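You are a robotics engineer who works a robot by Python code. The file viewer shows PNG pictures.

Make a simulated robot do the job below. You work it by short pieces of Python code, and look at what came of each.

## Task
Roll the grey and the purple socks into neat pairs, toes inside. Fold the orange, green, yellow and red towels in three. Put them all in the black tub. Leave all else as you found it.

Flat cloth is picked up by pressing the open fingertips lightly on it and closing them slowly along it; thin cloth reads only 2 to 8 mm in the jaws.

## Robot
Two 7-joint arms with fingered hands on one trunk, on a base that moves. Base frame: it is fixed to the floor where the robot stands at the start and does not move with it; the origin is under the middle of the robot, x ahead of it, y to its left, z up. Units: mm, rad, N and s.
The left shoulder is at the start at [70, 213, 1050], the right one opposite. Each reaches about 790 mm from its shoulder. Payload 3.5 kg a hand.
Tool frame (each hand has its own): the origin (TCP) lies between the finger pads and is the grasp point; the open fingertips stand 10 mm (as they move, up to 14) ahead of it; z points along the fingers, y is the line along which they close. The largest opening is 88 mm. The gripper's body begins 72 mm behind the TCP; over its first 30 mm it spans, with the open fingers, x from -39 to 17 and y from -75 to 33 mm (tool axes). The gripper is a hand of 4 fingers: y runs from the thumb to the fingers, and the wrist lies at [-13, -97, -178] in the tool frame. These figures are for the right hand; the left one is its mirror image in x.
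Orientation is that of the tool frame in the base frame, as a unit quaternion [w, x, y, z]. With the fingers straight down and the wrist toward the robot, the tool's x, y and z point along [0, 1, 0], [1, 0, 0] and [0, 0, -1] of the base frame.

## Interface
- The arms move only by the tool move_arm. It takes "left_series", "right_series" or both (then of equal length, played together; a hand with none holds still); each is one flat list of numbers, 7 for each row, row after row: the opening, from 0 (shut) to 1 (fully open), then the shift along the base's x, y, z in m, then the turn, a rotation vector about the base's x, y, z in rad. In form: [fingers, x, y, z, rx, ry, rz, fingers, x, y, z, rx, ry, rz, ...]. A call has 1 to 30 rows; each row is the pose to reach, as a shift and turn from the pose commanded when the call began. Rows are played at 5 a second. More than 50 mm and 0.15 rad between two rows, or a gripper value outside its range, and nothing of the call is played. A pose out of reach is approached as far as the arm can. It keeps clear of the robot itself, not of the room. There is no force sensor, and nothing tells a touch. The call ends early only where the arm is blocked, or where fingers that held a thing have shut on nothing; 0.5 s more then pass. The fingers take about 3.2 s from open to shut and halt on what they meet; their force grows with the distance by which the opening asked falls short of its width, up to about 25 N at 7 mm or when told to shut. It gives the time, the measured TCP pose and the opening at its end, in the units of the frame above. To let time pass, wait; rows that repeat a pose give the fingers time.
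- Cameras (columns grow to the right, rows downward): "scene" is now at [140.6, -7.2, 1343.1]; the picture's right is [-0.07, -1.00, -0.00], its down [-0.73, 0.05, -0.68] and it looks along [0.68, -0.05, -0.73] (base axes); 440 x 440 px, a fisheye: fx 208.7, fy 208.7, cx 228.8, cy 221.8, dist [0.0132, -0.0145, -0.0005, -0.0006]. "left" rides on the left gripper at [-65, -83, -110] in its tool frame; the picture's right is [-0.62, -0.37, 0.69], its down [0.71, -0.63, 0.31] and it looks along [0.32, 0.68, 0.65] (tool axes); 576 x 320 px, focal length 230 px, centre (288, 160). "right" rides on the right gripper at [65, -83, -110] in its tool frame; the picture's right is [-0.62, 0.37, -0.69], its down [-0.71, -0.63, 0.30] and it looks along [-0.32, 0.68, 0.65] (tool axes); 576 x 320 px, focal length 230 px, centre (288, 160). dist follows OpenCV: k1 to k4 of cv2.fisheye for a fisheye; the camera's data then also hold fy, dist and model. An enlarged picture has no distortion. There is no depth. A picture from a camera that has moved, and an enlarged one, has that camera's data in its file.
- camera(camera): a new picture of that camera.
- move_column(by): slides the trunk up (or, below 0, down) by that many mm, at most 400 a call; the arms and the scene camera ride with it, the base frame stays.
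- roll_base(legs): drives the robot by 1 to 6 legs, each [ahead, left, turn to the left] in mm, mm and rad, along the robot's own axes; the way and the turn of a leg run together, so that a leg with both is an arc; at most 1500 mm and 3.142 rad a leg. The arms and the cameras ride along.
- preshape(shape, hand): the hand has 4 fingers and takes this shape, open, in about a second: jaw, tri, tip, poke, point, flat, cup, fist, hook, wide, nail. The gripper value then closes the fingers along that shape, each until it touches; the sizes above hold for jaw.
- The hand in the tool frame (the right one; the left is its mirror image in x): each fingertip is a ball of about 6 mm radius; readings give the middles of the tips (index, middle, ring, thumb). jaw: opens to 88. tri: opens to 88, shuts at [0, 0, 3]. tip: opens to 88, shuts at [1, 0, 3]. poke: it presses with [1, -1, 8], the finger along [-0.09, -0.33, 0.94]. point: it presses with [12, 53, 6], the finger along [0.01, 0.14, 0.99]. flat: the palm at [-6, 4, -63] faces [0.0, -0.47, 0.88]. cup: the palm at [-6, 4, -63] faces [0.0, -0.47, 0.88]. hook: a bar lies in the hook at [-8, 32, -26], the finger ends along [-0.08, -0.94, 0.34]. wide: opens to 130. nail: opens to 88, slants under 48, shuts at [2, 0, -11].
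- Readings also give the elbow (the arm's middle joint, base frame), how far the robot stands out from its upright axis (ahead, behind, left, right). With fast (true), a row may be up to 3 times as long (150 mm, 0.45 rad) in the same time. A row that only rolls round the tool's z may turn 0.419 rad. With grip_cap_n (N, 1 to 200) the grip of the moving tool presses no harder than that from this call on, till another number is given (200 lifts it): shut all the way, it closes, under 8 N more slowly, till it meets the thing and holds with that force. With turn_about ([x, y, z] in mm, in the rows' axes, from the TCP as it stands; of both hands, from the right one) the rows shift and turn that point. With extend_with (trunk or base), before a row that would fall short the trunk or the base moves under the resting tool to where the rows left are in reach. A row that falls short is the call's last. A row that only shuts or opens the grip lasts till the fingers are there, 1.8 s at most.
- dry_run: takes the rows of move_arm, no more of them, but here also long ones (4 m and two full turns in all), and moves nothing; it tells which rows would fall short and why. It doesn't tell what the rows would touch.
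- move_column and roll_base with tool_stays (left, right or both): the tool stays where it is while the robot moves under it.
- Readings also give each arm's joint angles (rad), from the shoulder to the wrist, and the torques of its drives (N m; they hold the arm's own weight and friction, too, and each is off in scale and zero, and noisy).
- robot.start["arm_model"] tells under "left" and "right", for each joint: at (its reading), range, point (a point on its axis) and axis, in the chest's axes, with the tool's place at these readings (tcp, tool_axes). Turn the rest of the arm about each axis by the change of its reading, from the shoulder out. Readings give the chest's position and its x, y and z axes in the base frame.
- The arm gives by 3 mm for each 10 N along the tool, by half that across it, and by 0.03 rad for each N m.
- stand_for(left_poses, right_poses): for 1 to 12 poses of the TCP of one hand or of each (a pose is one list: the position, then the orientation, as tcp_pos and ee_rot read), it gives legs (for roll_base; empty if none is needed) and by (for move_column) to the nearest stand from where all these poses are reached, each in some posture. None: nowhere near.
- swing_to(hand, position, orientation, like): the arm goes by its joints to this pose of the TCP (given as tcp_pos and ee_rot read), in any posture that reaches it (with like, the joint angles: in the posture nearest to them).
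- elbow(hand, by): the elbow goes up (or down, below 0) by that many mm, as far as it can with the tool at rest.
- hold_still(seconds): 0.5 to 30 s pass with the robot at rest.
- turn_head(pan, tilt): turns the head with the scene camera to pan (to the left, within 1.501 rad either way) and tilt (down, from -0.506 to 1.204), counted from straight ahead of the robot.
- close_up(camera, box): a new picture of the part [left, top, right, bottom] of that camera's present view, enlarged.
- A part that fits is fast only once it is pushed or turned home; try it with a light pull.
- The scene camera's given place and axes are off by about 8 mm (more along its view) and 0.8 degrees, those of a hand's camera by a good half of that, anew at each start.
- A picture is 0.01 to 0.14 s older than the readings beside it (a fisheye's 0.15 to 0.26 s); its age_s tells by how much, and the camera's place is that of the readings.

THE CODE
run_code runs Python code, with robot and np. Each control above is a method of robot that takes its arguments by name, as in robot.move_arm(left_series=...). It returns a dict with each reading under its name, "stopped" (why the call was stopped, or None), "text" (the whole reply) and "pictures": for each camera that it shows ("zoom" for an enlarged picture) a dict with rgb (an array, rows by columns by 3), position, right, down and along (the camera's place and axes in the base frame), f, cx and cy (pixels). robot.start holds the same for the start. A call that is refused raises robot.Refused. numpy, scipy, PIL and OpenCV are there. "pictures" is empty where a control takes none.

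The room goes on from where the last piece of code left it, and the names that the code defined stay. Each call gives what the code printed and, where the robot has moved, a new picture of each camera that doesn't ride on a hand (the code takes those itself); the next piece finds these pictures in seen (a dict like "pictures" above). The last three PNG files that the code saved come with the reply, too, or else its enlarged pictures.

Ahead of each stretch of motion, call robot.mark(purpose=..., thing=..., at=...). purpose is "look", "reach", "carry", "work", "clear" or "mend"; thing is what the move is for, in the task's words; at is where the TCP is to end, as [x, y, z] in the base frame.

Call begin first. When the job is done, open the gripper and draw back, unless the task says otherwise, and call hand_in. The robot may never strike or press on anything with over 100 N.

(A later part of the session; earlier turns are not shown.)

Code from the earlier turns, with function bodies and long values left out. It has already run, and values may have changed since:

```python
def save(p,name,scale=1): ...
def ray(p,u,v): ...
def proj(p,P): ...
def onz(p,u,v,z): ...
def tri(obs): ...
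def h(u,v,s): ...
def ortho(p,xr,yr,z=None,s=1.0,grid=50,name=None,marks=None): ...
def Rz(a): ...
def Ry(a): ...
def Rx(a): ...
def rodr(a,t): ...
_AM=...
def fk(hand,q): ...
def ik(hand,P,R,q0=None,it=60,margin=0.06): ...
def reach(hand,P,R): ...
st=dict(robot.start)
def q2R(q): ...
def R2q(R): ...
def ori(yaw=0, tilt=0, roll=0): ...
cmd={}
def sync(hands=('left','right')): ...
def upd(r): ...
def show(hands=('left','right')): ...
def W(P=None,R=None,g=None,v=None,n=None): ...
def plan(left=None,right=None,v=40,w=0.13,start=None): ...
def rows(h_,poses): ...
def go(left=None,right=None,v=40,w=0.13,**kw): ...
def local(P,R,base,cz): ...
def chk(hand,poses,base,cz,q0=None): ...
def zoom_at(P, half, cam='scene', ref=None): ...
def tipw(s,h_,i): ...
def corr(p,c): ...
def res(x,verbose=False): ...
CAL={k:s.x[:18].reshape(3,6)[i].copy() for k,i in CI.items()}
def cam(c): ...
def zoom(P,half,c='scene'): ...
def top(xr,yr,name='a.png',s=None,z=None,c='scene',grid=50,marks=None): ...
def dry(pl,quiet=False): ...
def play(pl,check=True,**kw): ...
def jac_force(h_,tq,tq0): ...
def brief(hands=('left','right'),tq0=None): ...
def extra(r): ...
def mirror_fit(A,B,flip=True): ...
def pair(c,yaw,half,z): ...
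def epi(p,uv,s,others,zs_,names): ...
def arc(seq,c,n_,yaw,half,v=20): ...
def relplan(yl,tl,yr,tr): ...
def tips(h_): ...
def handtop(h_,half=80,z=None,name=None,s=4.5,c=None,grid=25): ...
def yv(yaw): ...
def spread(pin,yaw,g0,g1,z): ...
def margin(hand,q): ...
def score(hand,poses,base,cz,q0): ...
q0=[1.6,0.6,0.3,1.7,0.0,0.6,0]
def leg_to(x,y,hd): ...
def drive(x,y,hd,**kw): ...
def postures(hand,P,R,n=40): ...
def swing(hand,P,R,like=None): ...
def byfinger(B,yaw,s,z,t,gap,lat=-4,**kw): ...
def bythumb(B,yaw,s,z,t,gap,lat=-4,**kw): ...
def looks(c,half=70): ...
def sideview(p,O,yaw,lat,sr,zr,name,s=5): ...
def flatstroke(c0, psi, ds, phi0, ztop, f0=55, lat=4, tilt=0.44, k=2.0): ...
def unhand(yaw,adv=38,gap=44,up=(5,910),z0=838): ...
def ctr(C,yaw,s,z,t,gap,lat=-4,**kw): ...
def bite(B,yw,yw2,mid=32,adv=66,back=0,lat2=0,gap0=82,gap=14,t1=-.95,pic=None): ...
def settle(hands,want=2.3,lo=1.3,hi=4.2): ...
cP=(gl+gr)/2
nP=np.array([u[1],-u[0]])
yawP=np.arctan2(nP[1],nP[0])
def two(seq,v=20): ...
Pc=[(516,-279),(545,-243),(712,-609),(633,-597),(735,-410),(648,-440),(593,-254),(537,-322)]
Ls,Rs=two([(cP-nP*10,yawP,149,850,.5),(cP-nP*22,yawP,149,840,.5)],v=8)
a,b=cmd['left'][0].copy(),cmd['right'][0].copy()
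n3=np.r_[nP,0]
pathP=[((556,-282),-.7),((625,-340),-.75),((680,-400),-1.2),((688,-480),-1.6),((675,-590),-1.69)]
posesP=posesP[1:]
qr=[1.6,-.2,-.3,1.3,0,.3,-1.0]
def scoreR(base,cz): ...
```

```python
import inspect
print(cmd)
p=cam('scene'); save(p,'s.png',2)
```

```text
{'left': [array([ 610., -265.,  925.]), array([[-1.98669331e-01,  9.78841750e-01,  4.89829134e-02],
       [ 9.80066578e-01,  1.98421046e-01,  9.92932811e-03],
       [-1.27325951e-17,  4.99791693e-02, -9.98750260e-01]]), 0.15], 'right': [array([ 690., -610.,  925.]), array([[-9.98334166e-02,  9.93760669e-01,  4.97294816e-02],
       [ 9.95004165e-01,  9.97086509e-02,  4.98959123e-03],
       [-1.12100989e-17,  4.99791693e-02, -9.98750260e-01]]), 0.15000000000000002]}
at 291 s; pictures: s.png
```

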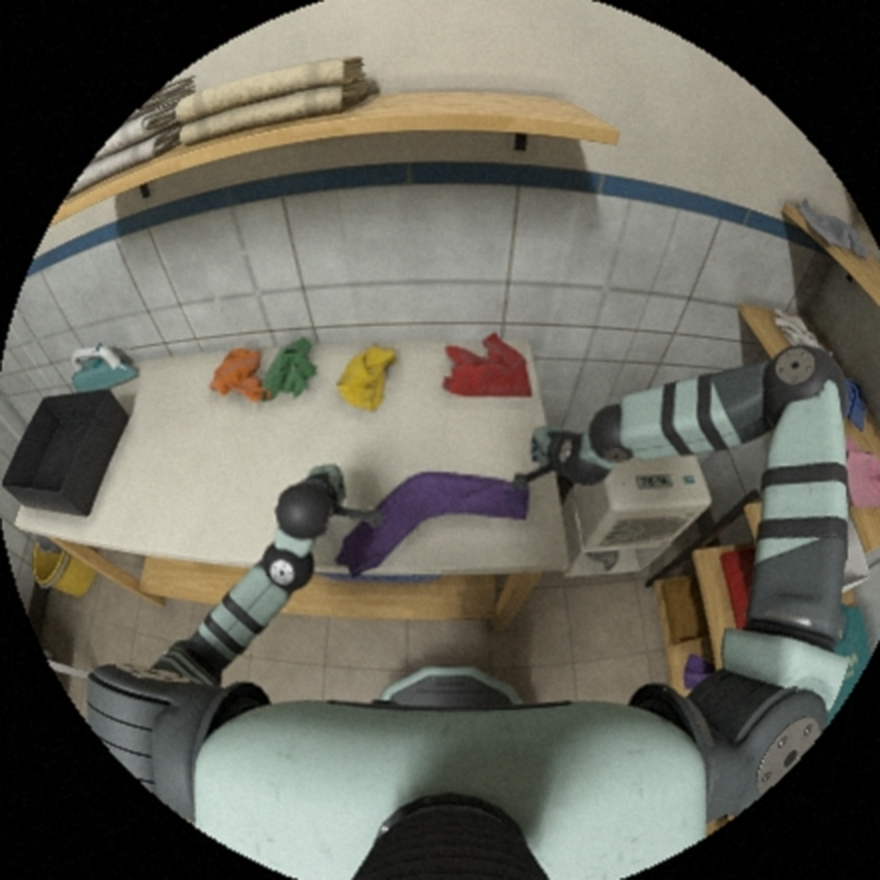

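```python
top((480,800),(-660,-120),'a.png',grid=50)
print(st['left_joint angles'],st['right_joint angles'],st['chest position'])
print({k:v for k,v in st.items() if k not in('pictures','text')})
print(_AM['left']['rg'],_AM['right']['rg'])
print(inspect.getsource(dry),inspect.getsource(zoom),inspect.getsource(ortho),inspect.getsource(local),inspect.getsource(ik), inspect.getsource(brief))
```

```text
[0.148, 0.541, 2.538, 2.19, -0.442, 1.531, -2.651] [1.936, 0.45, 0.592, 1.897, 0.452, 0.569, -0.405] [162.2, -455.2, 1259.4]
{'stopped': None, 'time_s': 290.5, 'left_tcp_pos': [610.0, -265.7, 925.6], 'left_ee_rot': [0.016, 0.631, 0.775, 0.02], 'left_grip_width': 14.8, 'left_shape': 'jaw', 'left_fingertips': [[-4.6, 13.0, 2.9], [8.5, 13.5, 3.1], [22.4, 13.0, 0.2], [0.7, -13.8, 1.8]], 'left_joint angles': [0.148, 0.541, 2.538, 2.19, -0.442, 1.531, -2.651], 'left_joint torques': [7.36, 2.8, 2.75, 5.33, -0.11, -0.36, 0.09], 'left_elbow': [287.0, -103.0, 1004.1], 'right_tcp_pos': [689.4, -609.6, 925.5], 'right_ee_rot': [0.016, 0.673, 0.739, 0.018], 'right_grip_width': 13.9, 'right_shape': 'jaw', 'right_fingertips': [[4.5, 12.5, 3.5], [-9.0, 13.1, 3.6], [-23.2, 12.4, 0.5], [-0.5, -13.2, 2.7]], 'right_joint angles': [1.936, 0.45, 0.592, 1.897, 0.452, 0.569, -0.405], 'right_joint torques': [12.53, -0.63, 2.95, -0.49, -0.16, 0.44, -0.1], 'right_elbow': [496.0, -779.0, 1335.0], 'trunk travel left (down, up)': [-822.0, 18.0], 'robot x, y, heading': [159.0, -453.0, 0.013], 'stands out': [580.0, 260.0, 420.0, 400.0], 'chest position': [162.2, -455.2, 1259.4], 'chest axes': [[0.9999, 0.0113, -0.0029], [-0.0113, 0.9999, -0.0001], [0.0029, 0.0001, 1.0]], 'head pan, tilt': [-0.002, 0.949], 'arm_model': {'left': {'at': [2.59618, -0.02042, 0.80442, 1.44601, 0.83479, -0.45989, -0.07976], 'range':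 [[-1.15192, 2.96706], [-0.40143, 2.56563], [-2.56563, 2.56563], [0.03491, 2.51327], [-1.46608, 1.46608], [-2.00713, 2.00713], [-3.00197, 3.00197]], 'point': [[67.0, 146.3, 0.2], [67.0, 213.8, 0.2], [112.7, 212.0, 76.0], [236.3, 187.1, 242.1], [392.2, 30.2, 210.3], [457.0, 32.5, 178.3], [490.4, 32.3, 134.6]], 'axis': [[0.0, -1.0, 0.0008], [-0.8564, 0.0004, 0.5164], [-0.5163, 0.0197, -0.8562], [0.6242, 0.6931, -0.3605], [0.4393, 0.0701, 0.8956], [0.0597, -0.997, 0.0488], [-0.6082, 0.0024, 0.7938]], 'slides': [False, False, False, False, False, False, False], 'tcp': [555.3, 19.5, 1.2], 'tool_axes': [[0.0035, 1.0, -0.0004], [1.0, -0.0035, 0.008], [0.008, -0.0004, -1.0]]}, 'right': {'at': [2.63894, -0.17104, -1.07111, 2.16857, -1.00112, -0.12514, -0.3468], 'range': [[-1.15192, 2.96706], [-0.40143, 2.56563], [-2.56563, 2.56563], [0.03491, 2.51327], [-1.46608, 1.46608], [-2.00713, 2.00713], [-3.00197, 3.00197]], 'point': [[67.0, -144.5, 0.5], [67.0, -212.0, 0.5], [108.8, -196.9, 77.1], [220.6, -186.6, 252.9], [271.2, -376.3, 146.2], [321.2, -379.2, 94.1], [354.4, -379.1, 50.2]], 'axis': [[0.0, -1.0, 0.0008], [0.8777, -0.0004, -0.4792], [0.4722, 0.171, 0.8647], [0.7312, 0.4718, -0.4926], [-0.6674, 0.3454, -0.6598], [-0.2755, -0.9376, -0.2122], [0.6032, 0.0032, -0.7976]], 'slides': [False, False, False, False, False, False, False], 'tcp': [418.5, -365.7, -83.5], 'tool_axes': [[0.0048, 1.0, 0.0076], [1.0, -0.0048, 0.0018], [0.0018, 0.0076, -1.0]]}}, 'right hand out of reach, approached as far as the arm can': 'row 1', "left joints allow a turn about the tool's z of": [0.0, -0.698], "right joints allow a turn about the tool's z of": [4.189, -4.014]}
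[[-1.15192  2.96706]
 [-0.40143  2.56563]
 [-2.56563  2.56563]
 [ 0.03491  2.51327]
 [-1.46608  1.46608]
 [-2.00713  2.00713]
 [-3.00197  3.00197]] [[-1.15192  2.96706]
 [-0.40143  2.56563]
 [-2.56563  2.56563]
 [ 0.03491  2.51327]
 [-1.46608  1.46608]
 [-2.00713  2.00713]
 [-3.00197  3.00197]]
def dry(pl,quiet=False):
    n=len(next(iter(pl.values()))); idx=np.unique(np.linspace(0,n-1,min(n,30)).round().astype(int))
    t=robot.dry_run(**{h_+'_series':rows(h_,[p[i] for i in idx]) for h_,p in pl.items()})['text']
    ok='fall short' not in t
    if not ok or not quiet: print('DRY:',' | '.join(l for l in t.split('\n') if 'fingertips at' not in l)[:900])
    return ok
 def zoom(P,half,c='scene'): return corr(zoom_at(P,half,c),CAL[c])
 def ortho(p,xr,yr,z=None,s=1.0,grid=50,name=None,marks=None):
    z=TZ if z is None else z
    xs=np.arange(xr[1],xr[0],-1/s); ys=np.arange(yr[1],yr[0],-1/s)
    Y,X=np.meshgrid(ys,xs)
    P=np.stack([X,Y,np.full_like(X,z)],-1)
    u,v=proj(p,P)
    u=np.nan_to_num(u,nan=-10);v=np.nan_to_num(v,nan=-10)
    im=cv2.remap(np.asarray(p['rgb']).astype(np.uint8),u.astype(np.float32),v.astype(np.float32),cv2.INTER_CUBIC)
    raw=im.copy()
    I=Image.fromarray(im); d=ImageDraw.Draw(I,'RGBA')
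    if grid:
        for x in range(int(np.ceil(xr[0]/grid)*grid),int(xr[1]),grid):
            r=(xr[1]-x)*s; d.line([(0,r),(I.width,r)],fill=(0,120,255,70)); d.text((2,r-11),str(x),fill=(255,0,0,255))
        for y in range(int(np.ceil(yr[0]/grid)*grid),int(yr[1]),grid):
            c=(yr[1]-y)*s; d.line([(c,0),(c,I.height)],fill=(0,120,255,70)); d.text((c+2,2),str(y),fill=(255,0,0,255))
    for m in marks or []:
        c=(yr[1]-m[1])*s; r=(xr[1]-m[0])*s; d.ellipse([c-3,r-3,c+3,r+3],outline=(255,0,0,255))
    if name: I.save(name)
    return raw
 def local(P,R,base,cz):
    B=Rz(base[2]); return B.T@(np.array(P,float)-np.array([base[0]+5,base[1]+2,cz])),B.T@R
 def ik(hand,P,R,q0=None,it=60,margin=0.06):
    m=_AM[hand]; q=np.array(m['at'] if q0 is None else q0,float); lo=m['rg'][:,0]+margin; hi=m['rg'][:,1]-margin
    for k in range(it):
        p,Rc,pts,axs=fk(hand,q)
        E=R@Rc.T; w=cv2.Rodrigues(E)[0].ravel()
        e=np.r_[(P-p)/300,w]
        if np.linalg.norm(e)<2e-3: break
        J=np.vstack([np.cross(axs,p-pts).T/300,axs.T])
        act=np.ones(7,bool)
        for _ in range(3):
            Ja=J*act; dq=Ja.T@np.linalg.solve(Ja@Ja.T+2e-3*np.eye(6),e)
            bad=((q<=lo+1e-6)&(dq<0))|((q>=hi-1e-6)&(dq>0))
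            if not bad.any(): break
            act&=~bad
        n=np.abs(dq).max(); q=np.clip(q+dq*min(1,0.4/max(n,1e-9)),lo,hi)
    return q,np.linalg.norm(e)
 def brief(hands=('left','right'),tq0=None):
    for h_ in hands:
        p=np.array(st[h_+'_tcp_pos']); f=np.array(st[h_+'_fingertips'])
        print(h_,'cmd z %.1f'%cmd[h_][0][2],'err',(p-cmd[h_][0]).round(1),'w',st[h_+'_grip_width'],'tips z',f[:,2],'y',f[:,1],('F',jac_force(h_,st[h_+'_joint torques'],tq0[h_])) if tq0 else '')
at 291 s; pictures: a.png
```

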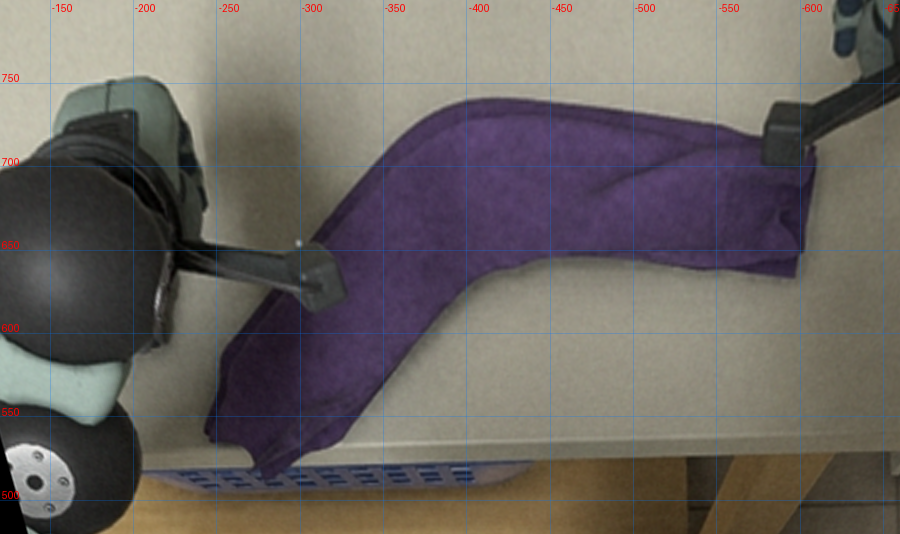

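```python
Lp=[((555,-282,875),ori(-.7,0)),((555,-282,830),ori(-.7,0)),((590,-310,865),ori(-.7,-.5)),((622,-338,848),ori(-.7,-1.0)),((590,-310,870),ori(-.7,.1)),((600,-318,830),ori(-.7,0.1)),((640,-352,878),ori(-.9,-.4)),((678,-400,851),ori(-1.2,-.95)),
((665,-385,842),ori(-1.3,.35)),((688,-455,852),ori(-1.6,-.95)),((688,-425,842),ori(-1.65,.35)),((685,-495,852),ori(-1.69,-.95)),((683,-510,842),ori(-1.69,.35)),((676,-580,852),ori(-1.69,-.95)),((678,-550,842),ori(-1.69,.35)),((672,-620,852),ori(-1.69,-.95))]
Rp=[((672,-582,826),ori(1.05,.18))]
q0=[1.3,1.7,0.45,1.95,-0.3,-0.3,-1.8]
for b in [(159,-453,0.013),(190,-580,-.35),(170,-610,-.35),(190,-550,-.5),(180,-520,-.35),(180,-500,-.2)]:
    print(b,chk('left',Lp,b,1260,q0),chk('right',Rp,b,1260),chk('right',[((690,-610,925),ori(.1,.05)),((675,-590,880),ori(.6,.1))],b,1260))
for m,q,e in postures('left',(555,-282,900),ori(-.7,0))[:6]: print(round(m,2),q.round(2),e.round())
```

```text
(159, -453, 0.013) [0.0, 0.0, 0.0, 0.002, 0.001, 0.0, 0.0, 0.399, 0.0, 0.447, 0.001, 0.212, 0.002, 0.413, 0.001, 0.498] [0.0] [0.0, 0.0]
(190, -580, -0.35) [0.001, 0.001, 0.002, 0.001, 0.0, 0.0, 0.002, 0.0, 0.0, 0.001, 0.001, 0.0, 0.0, 0.0, 0.0, 0.001] [0.0] [0.0, 0.0]
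(170, -610, -0.35) [0.002, 0.001, 0.001, 0.002, 0.0, 0.0, 0.002, 0.0, 0.0, 0.001, 0.001, 0.0, 0.0, 0.0, 0.001, 0.001] [0.001] [0.0, 0.0]
(190, -550, -0.5) [0.001, 0.001, 0.001, 0.002, 0.001, 0.001, 0.0, 0.0, 0.002, 0.0, 0.0, 0.001, 0.001, 0.0, 0.0, 0.001] [0.002] [0.0, 0.0]
(180, -520, -0.35) [0.001, 0.001, 0.0, 0.002, 0.001, 0.0, 0.0, 0.0, 0.0, 0.001, 0.001, 0.0, 0.0, 0.001, 0.001, 0.093] [0.0] [0.001, 0.0]
(180, -500, -0.2) [0.0, 0.0, 0.0, 0.0, 0.001, 0.0, 0.0, 0.001, 0.0, 0.0, 0.0, 0.0, 0.0, 0.133, 0.0, 0.208] [0.0] [0.0, 0.001]
0.34 [ 2.    0.08 -0.23  2.17 -0.76  0.51 -1.11] [ 504. -207. 1357.]
0.34 [ 0.77  1.11  1.97  2.17  0.75  0.51 -1.67] [ 339.   14. 1157.]
0.34 [ 0.85  1.12  1.87  2.18  0.71  0.5  -1.65] [ 344.   15. 1166.]
0.34 [ 2.02  0.18 -0.15  2.18 -0.65  0.49 -1.15] [ 499. -180. 1360.]
0.33 [ 1.22  1.13  1.42  2.18  0.55  0.48 -1.59] [ 363.   16. 1203.]
0.33 [ 1.35  1.12  1.24  2.19  0.48  0.47 -1.57] [ 372.   14. 1218.]
at 291 s; pictures: none, as the robot has not moved
```

```python
robot.mark(purpose='reach',thing='purple socks (toes)',at=[555,-282,830])
swing('left',(552,-280,925),ori(-.7,0),like=[1.35,1.2,1.2,2.18,0.45,0.45,-1.6])
print(st['left_joint angles'],st['left_elbow'])
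drive(190,-570,-.38,tool_stays='both')
r=upd(robot.turn_head(pan=0.55,tilt=0.95))
print(st['left_joint angles'],st['left_elbow'],st['right_joint angles'],st['right_elbow'],st['chest position'],cmd)
top((480,800),(-660,-120),'a.png',grid=50)
save(cam('left'),'l.png',1.5)
```

```text
[1.484, 1.152, 1.194, 2.258, 0.545, 0.459, -1.494] [367.1, 17.9, 1237.0]
base [189.8, -572.4, -0.379]
[1.381, 2.246, 1.127, 2.314, 0.438, 0.026, -2.032] [273.2, -108.9, 1278.0] [1.765, -0.283, 0.923, 1.459, 0.693, 0.412, -0.291] [470.1, -798.9, 1296.0] [192.3, -568.7, 1259.3] {'left': [array([ 551.5, -278.1,  925.3]), array([[ 6.45472775e-01,  7.63778197e-01, -2.78629256e-03],
       [ 7.63770196e-01, -6.45478775e-01, -3.49836733e-03],
       [-4.47046940e-03,  1.30013651e-04, -9.99989999e-01]]), 0.15], 'right': [array([ 689.5, -606.9,  925.3]), array([[-0.09614013,  0.99414984,  0.0492258 ],
       [ 0.99536608,  0.09593009,  0.00661732],
       [ 0.00185637,  0.04963388, -0.99876575]]), 0.15000000000000002]}
at 299 s; pictures: scene, a.png, l.png
```

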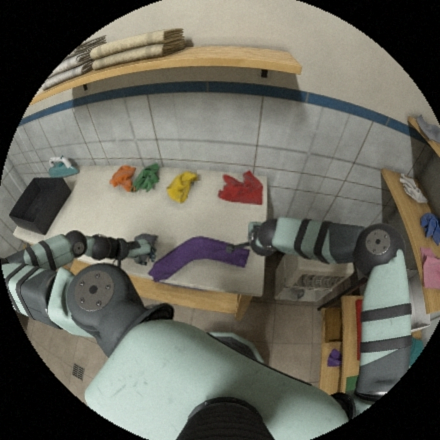

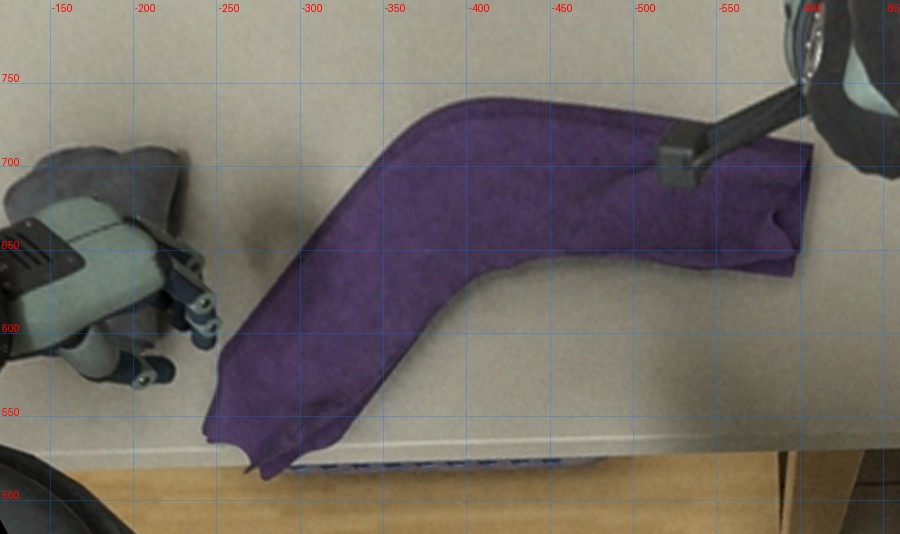

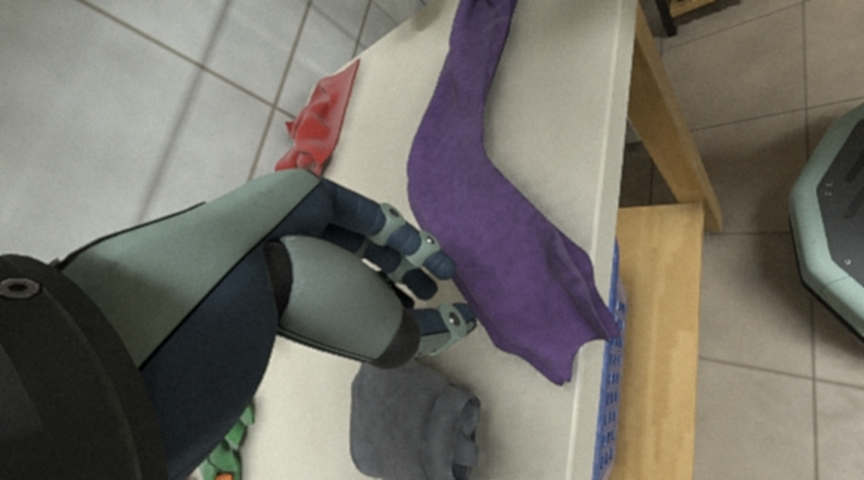

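```python
handtop('left',80,c=np.array([565,-290]),name='l.png');save(zoom((555,-282,821),70),'a.png',2)
```

```text
at 299 s; pictures: l.png, a.png
```

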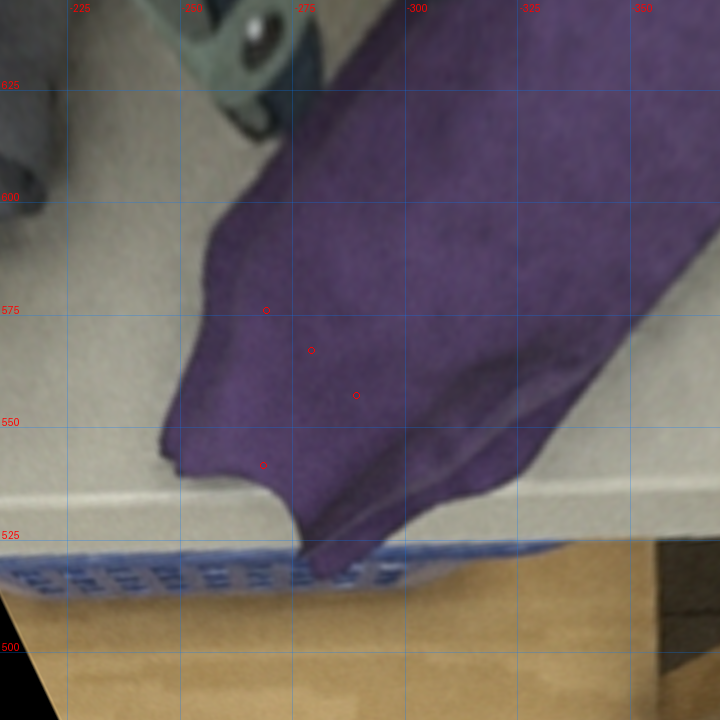

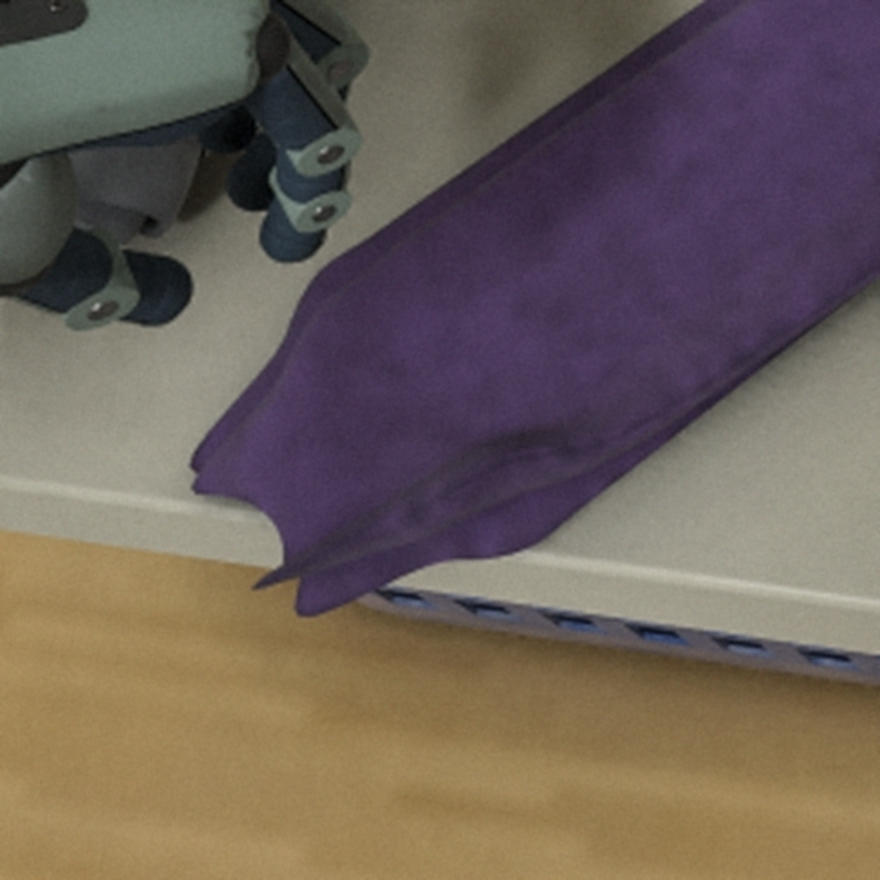

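```python
robot.mark(purpose='reach',thing='purple socks (toes)',at=[557,-284,830])
go(left=[W((556.5,-283.5,852),ori(-.7,0),.33,v=30,n=7),W((556.5,-283.5,830.5),v=8)],right=[W((680,-590,880),ori(1.0,.15),.05,v=30),W((676,-585,860),ori(1.05,.18),.04)],grip_cap_n=10)
brief(['left']); settle(['left'])
handtop('left',60,name='l.png');save(zoom((555,-282,821),70),'a.png',2)
```

```text
left cmd z 830.5 err [ 0.6 -0.6  3. ] w 28.3 tips z [2.5 2.8 0.1 2.7] y [ 19.1  18.3  21.2 -20.8]
at 302 s; pictures: scene, l.png, a.png
```

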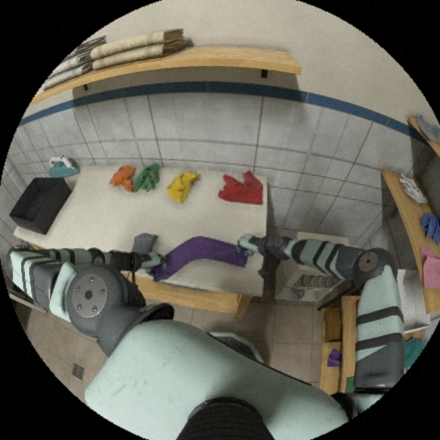

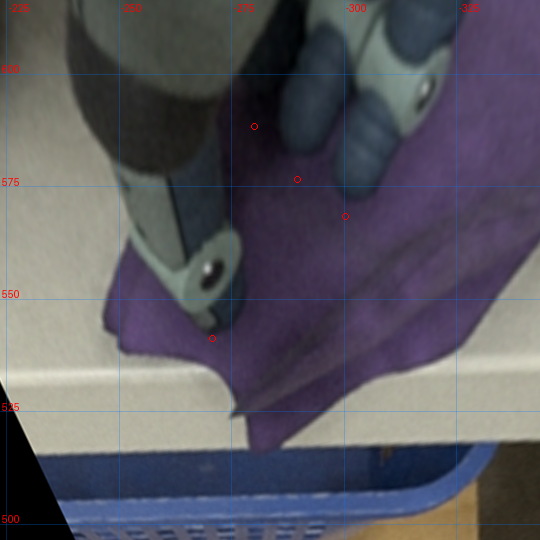

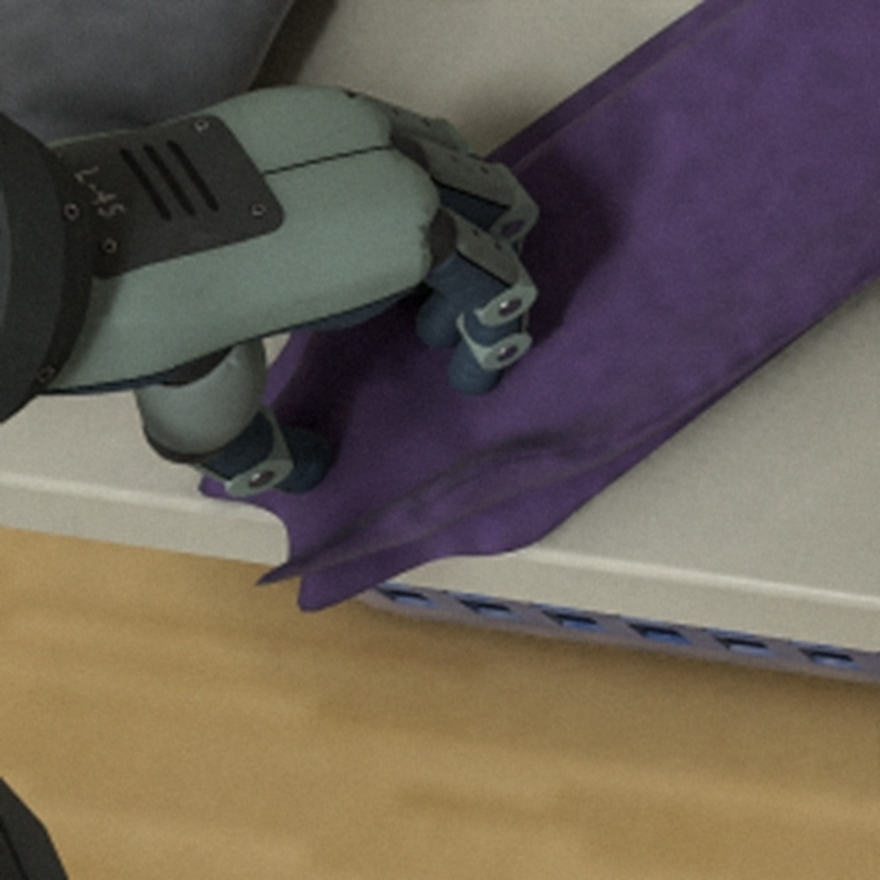

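```python
robot.mark(purpose='work',thing='purple socks (roll, toes first)',at=[622,-338,848])
go(left=[W(g=0,n=6)],grip_cap_n=10); brief(['left'])
C0=np.array([556.5,-283.5]); yw=-.7
go(left=[ctr(C0,yw,4,850,-.1,0,lat=0,v=10),ctr(C0,yw,16,864,-.3,0,lat=0,v=10)]); brief(['left'])
looks(cmd['left'][0]-[0,0,20],80)
```

```text
left cmd z 830.5 err [ 1.1 -0.9  2.6] w 11.7 tips z [ 2.1  1.7 -0.3  0.1] y [ 9.1 11.2  7.7 -5.2] 
left cmd z 864.0 err [-0.1 -0.2  0.3] w 8.8 tips z [2.8 2.1 0.8 0.4] y [ 9.1  8.5  6.4 -5.4]
at 305 s; pictures: scene, l.png, a.png
```

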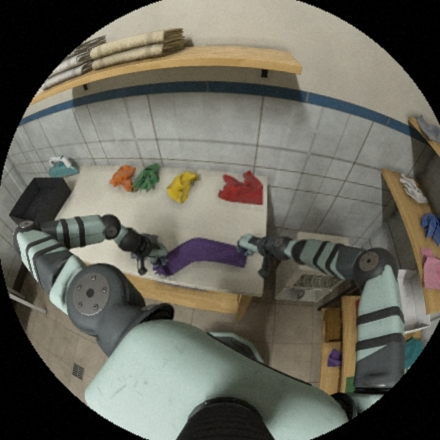

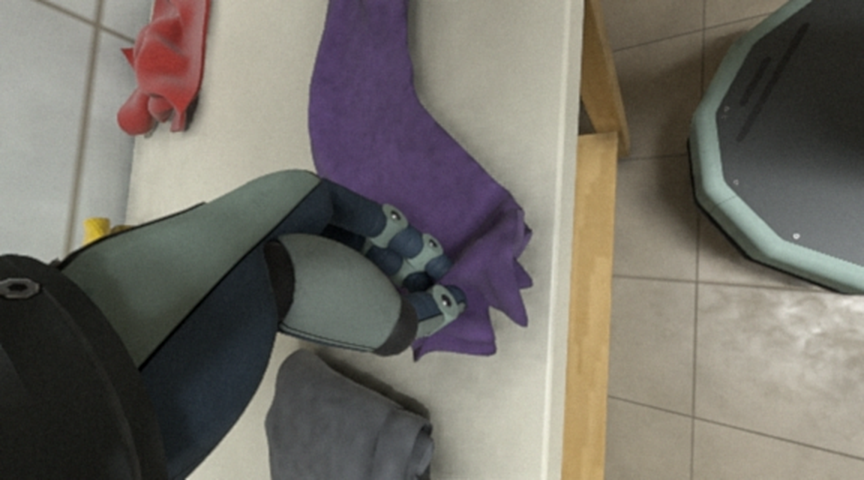

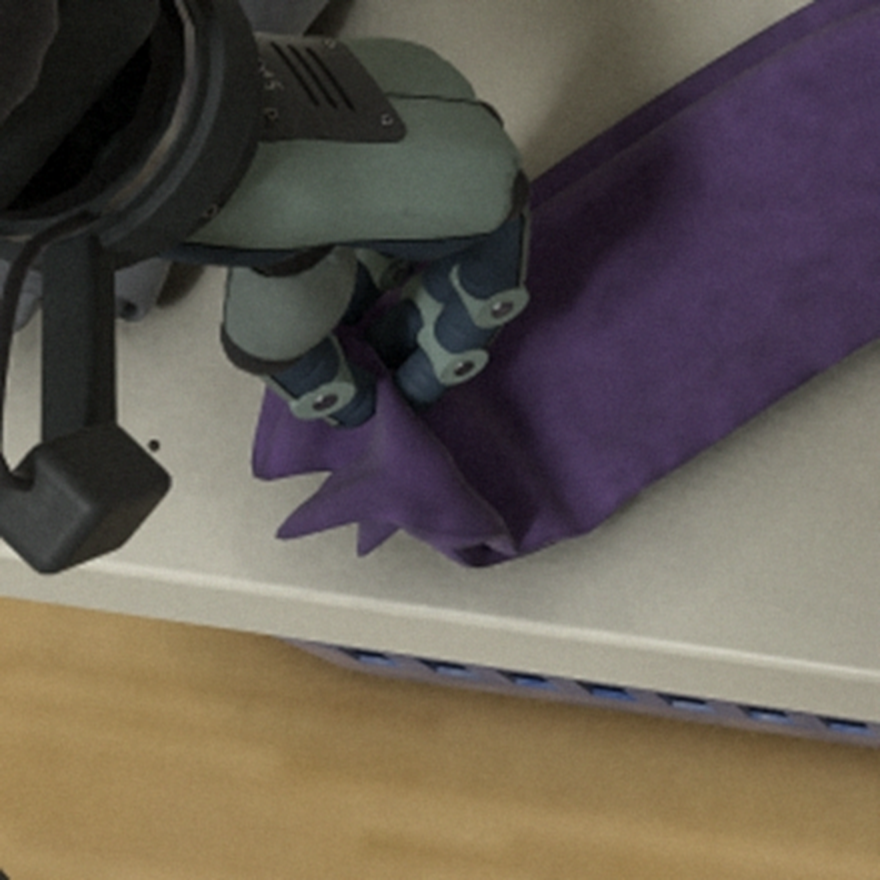

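```python
go(left=[ctr(C0,yw,42,868,-.6,0,lat=0,v=12),ctr(C0,yw,68,860,-.9,0,lat=0,v=12),ctr(C0,yw,86,848,-1.0,0,lat=0,v=10)]); brief(['left'])
looks(cmd['left'][0]-[0,0,10],80)
```

```text
left cmd z 848.0 err [ 0.   0.1 -0.2] w 7.8 tips z [3.2 3.3 0.8 0.4] y [ 7.6  8.6  5.  -5.4]
at 307 s; pictures: scene, l.png, a.png
```

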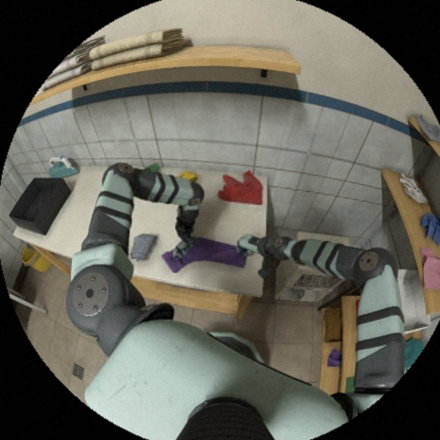

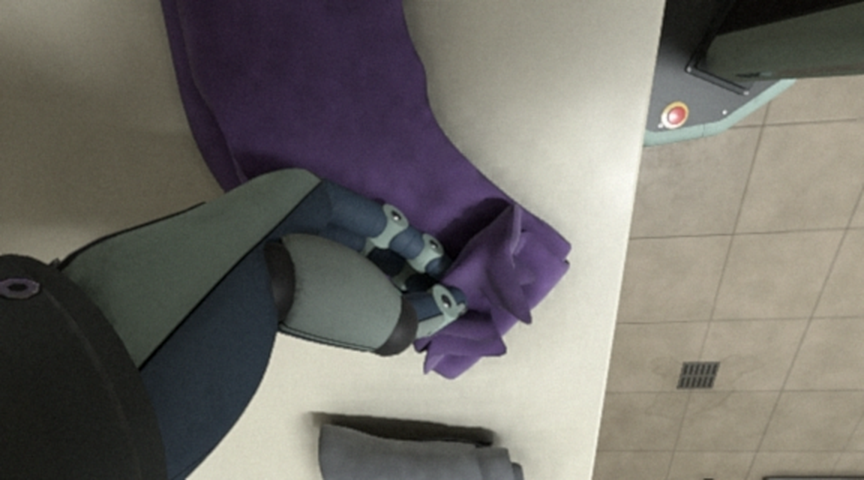

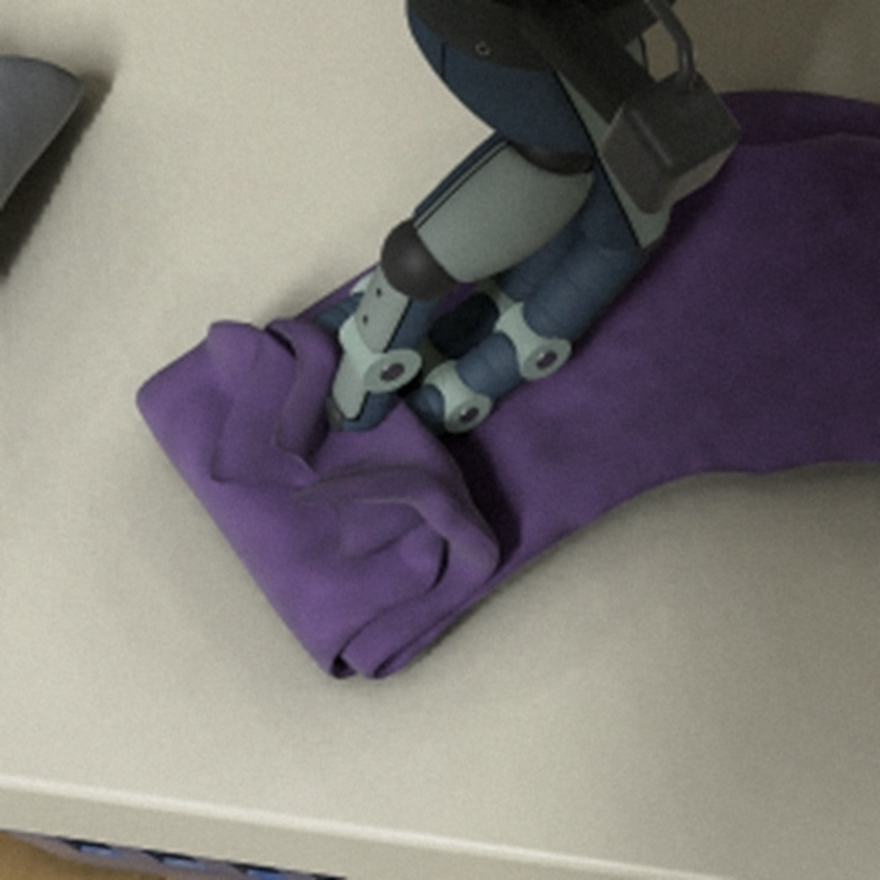

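```python
go(left=[ctr(C0,yw,92,855,-.8,40,lat=0,n=6),ctr(C0,yw,92,866,-.4,60,lat=0,n=5),ctr(C0,yw,66,880,0,50,lat=0,n=4)])
looks(np.r_[C0+yv(yw)[:2]*66,830],80); top((500,760),(-480,-220),'t.png',grid=25,z=828)
```

```text
at 311 s; pictures: scene, l.png, a.png, t.png
```

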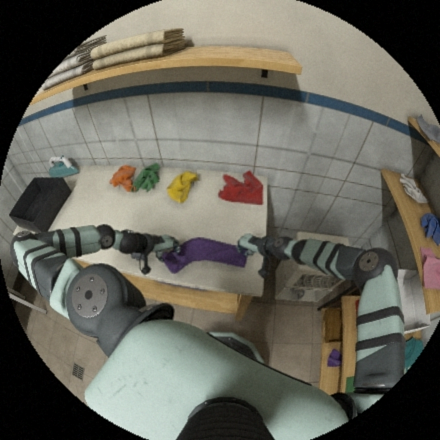

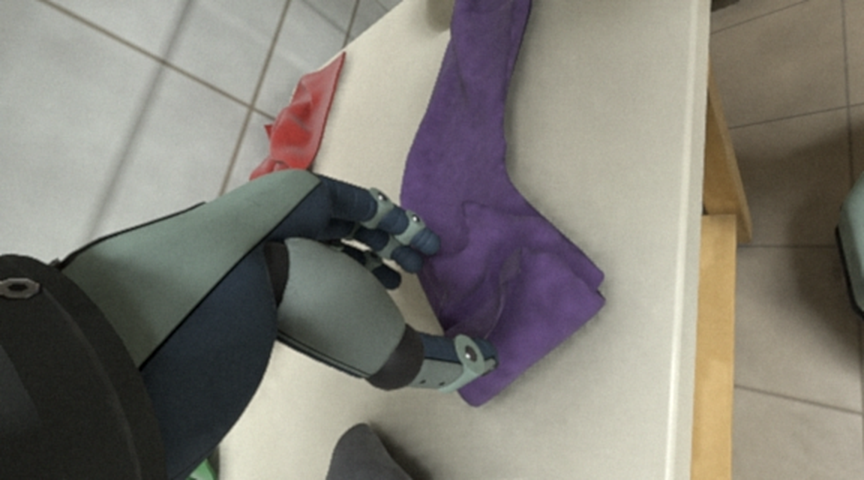

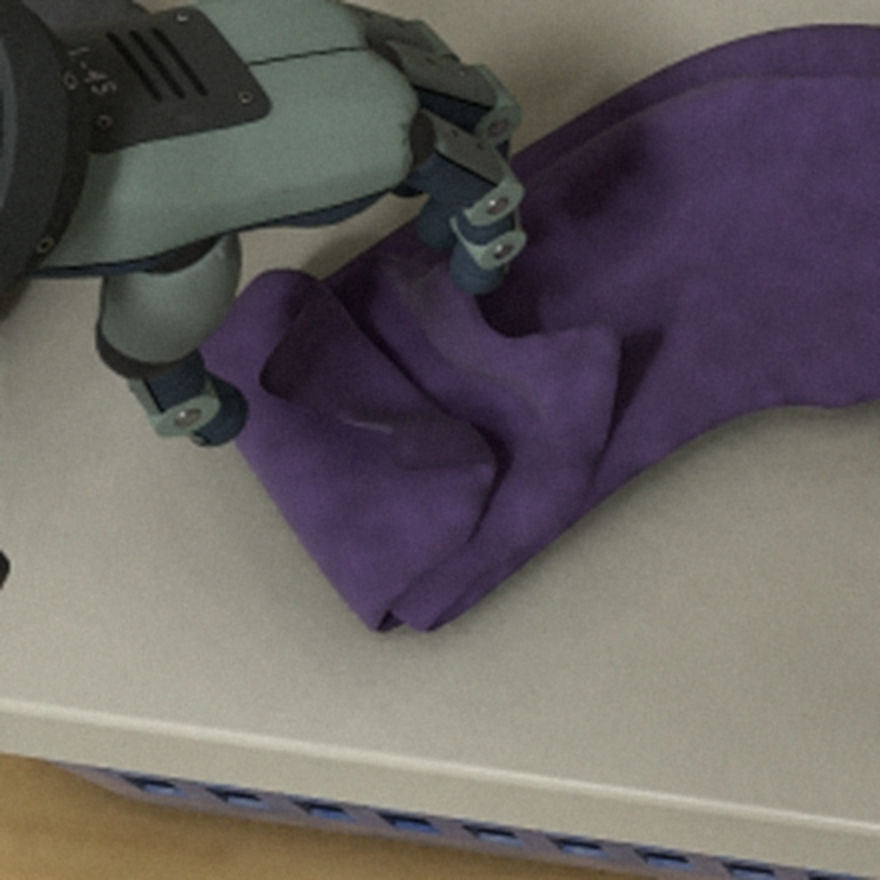

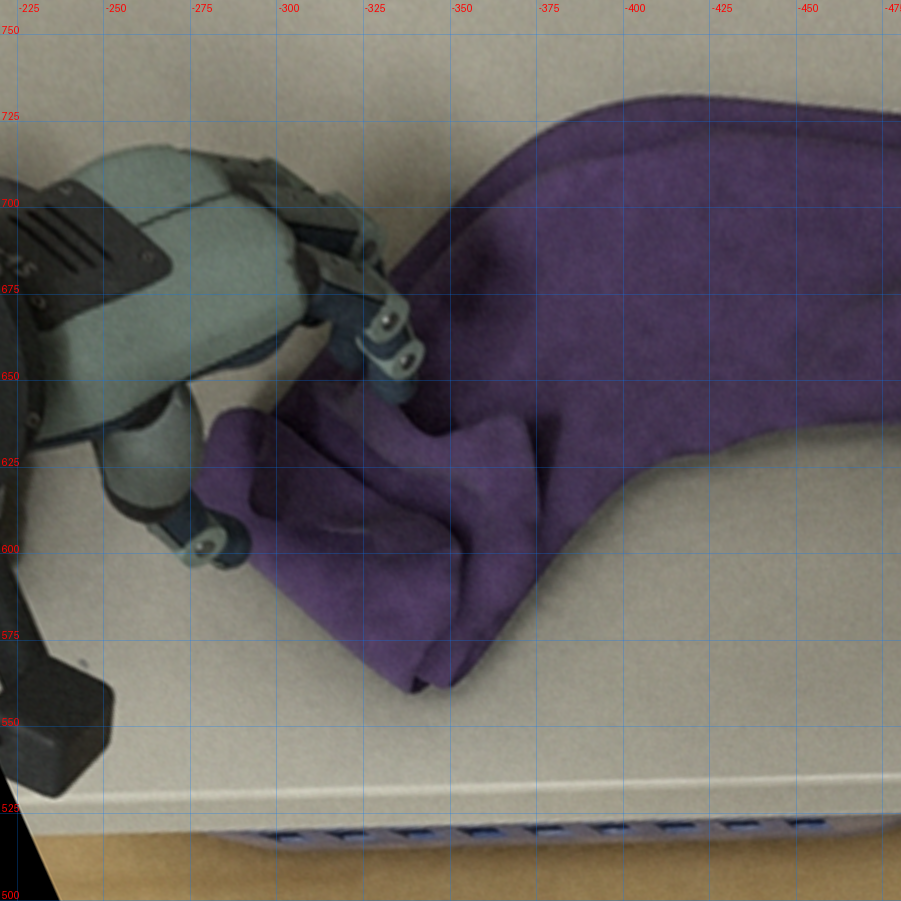

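```python
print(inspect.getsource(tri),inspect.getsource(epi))
pz=zoom((605,-320,835),55); save(pz,'a.png',2)
pl=cam('left')
pl2=corr(robot.close_up(camera='left',box=[260,120,420,280])['pictures']['zoom'],CAL['left']); save(pl2,'l.png',2); print(pl2['rgb'].shape)
pr=cam('right'); save(pr,'r.png',1.5)
```

```text
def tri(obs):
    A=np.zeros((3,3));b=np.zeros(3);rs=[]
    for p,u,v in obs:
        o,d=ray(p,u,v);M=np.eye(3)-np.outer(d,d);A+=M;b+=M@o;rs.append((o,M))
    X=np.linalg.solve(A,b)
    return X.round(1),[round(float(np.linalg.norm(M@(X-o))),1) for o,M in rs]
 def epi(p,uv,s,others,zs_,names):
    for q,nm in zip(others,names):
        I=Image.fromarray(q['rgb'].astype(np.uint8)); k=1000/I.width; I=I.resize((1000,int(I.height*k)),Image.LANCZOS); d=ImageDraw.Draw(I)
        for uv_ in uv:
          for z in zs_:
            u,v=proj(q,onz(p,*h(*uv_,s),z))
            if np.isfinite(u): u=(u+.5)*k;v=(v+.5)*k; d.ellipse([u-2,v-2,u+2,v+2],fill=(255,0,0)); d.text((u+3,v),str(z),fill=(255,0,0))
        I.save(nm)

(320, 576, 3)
at 311 s; pictures: a.png, l.png, r.png
```

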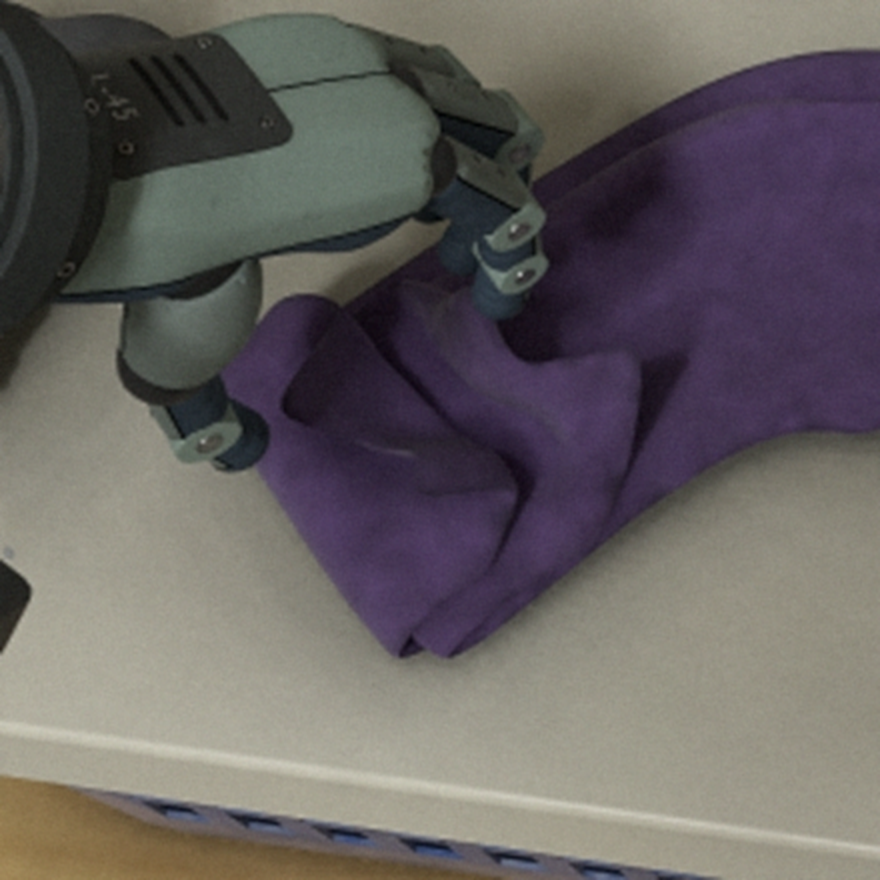

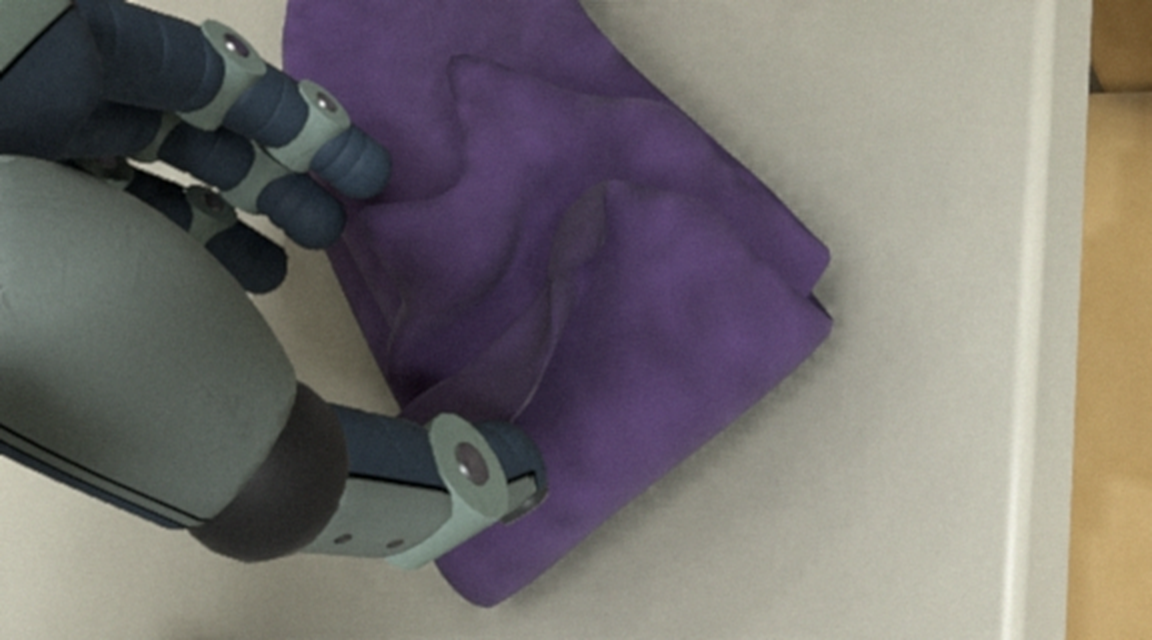

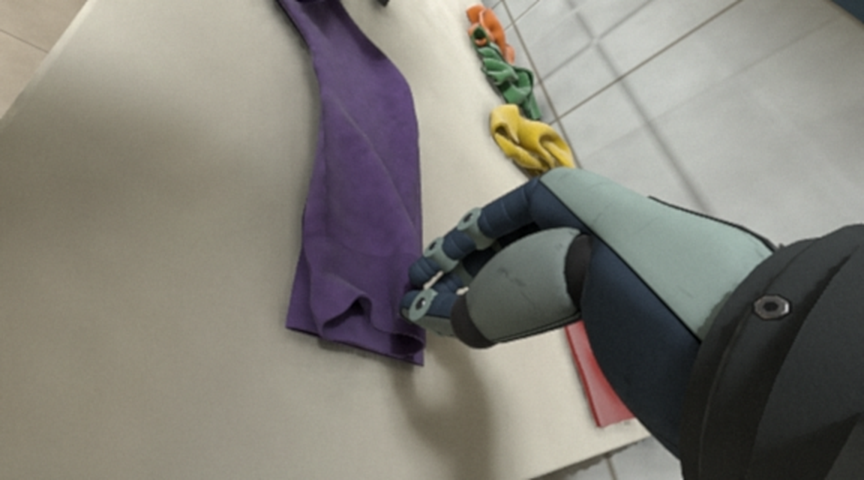

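```python
B=np.array([591,-307.]); yw=-.77
robot.mark(purpose='work',thing='purple socks (roll)',at=[680,-395,851])
go(left=[byfinger(B,yw,12,866,.05,16,v=15,n=5),byfinger(B,yw,14,845,.1,16,v=12),byfinger(B,yw,52,840,.15,52,n=7)],
   right=[W((686,-572,850),ori(1.05,.18),.04),W((686,-572,835),v=10),W((686,-572,827.5),v=8)],grip_cap_n=8)
brief()
pz=zoom((605,-320,835),55); save(pz,'a.png',2)
save(robot.close_up(camera='left',box=[260,120,420,280])['pictures']['zoom'],'l.png',2)
```

```text
left cmd z 838.2 err [-0.9 -0.3  0.1] w 52.6 tips z [ 3.7  2.5 -0.1  2.6] y [ 31.   36.6  31.5 -32.1] 
right cmd z 827.5 err [ 0.3 -0.3  4.5] w 5.7 tips z [ 3.6  3.3 -0.5  1.8] y [ 6.7  7.9  7.4 -6.5]
at 315 s; pictures: scene, a.png, l.png
```

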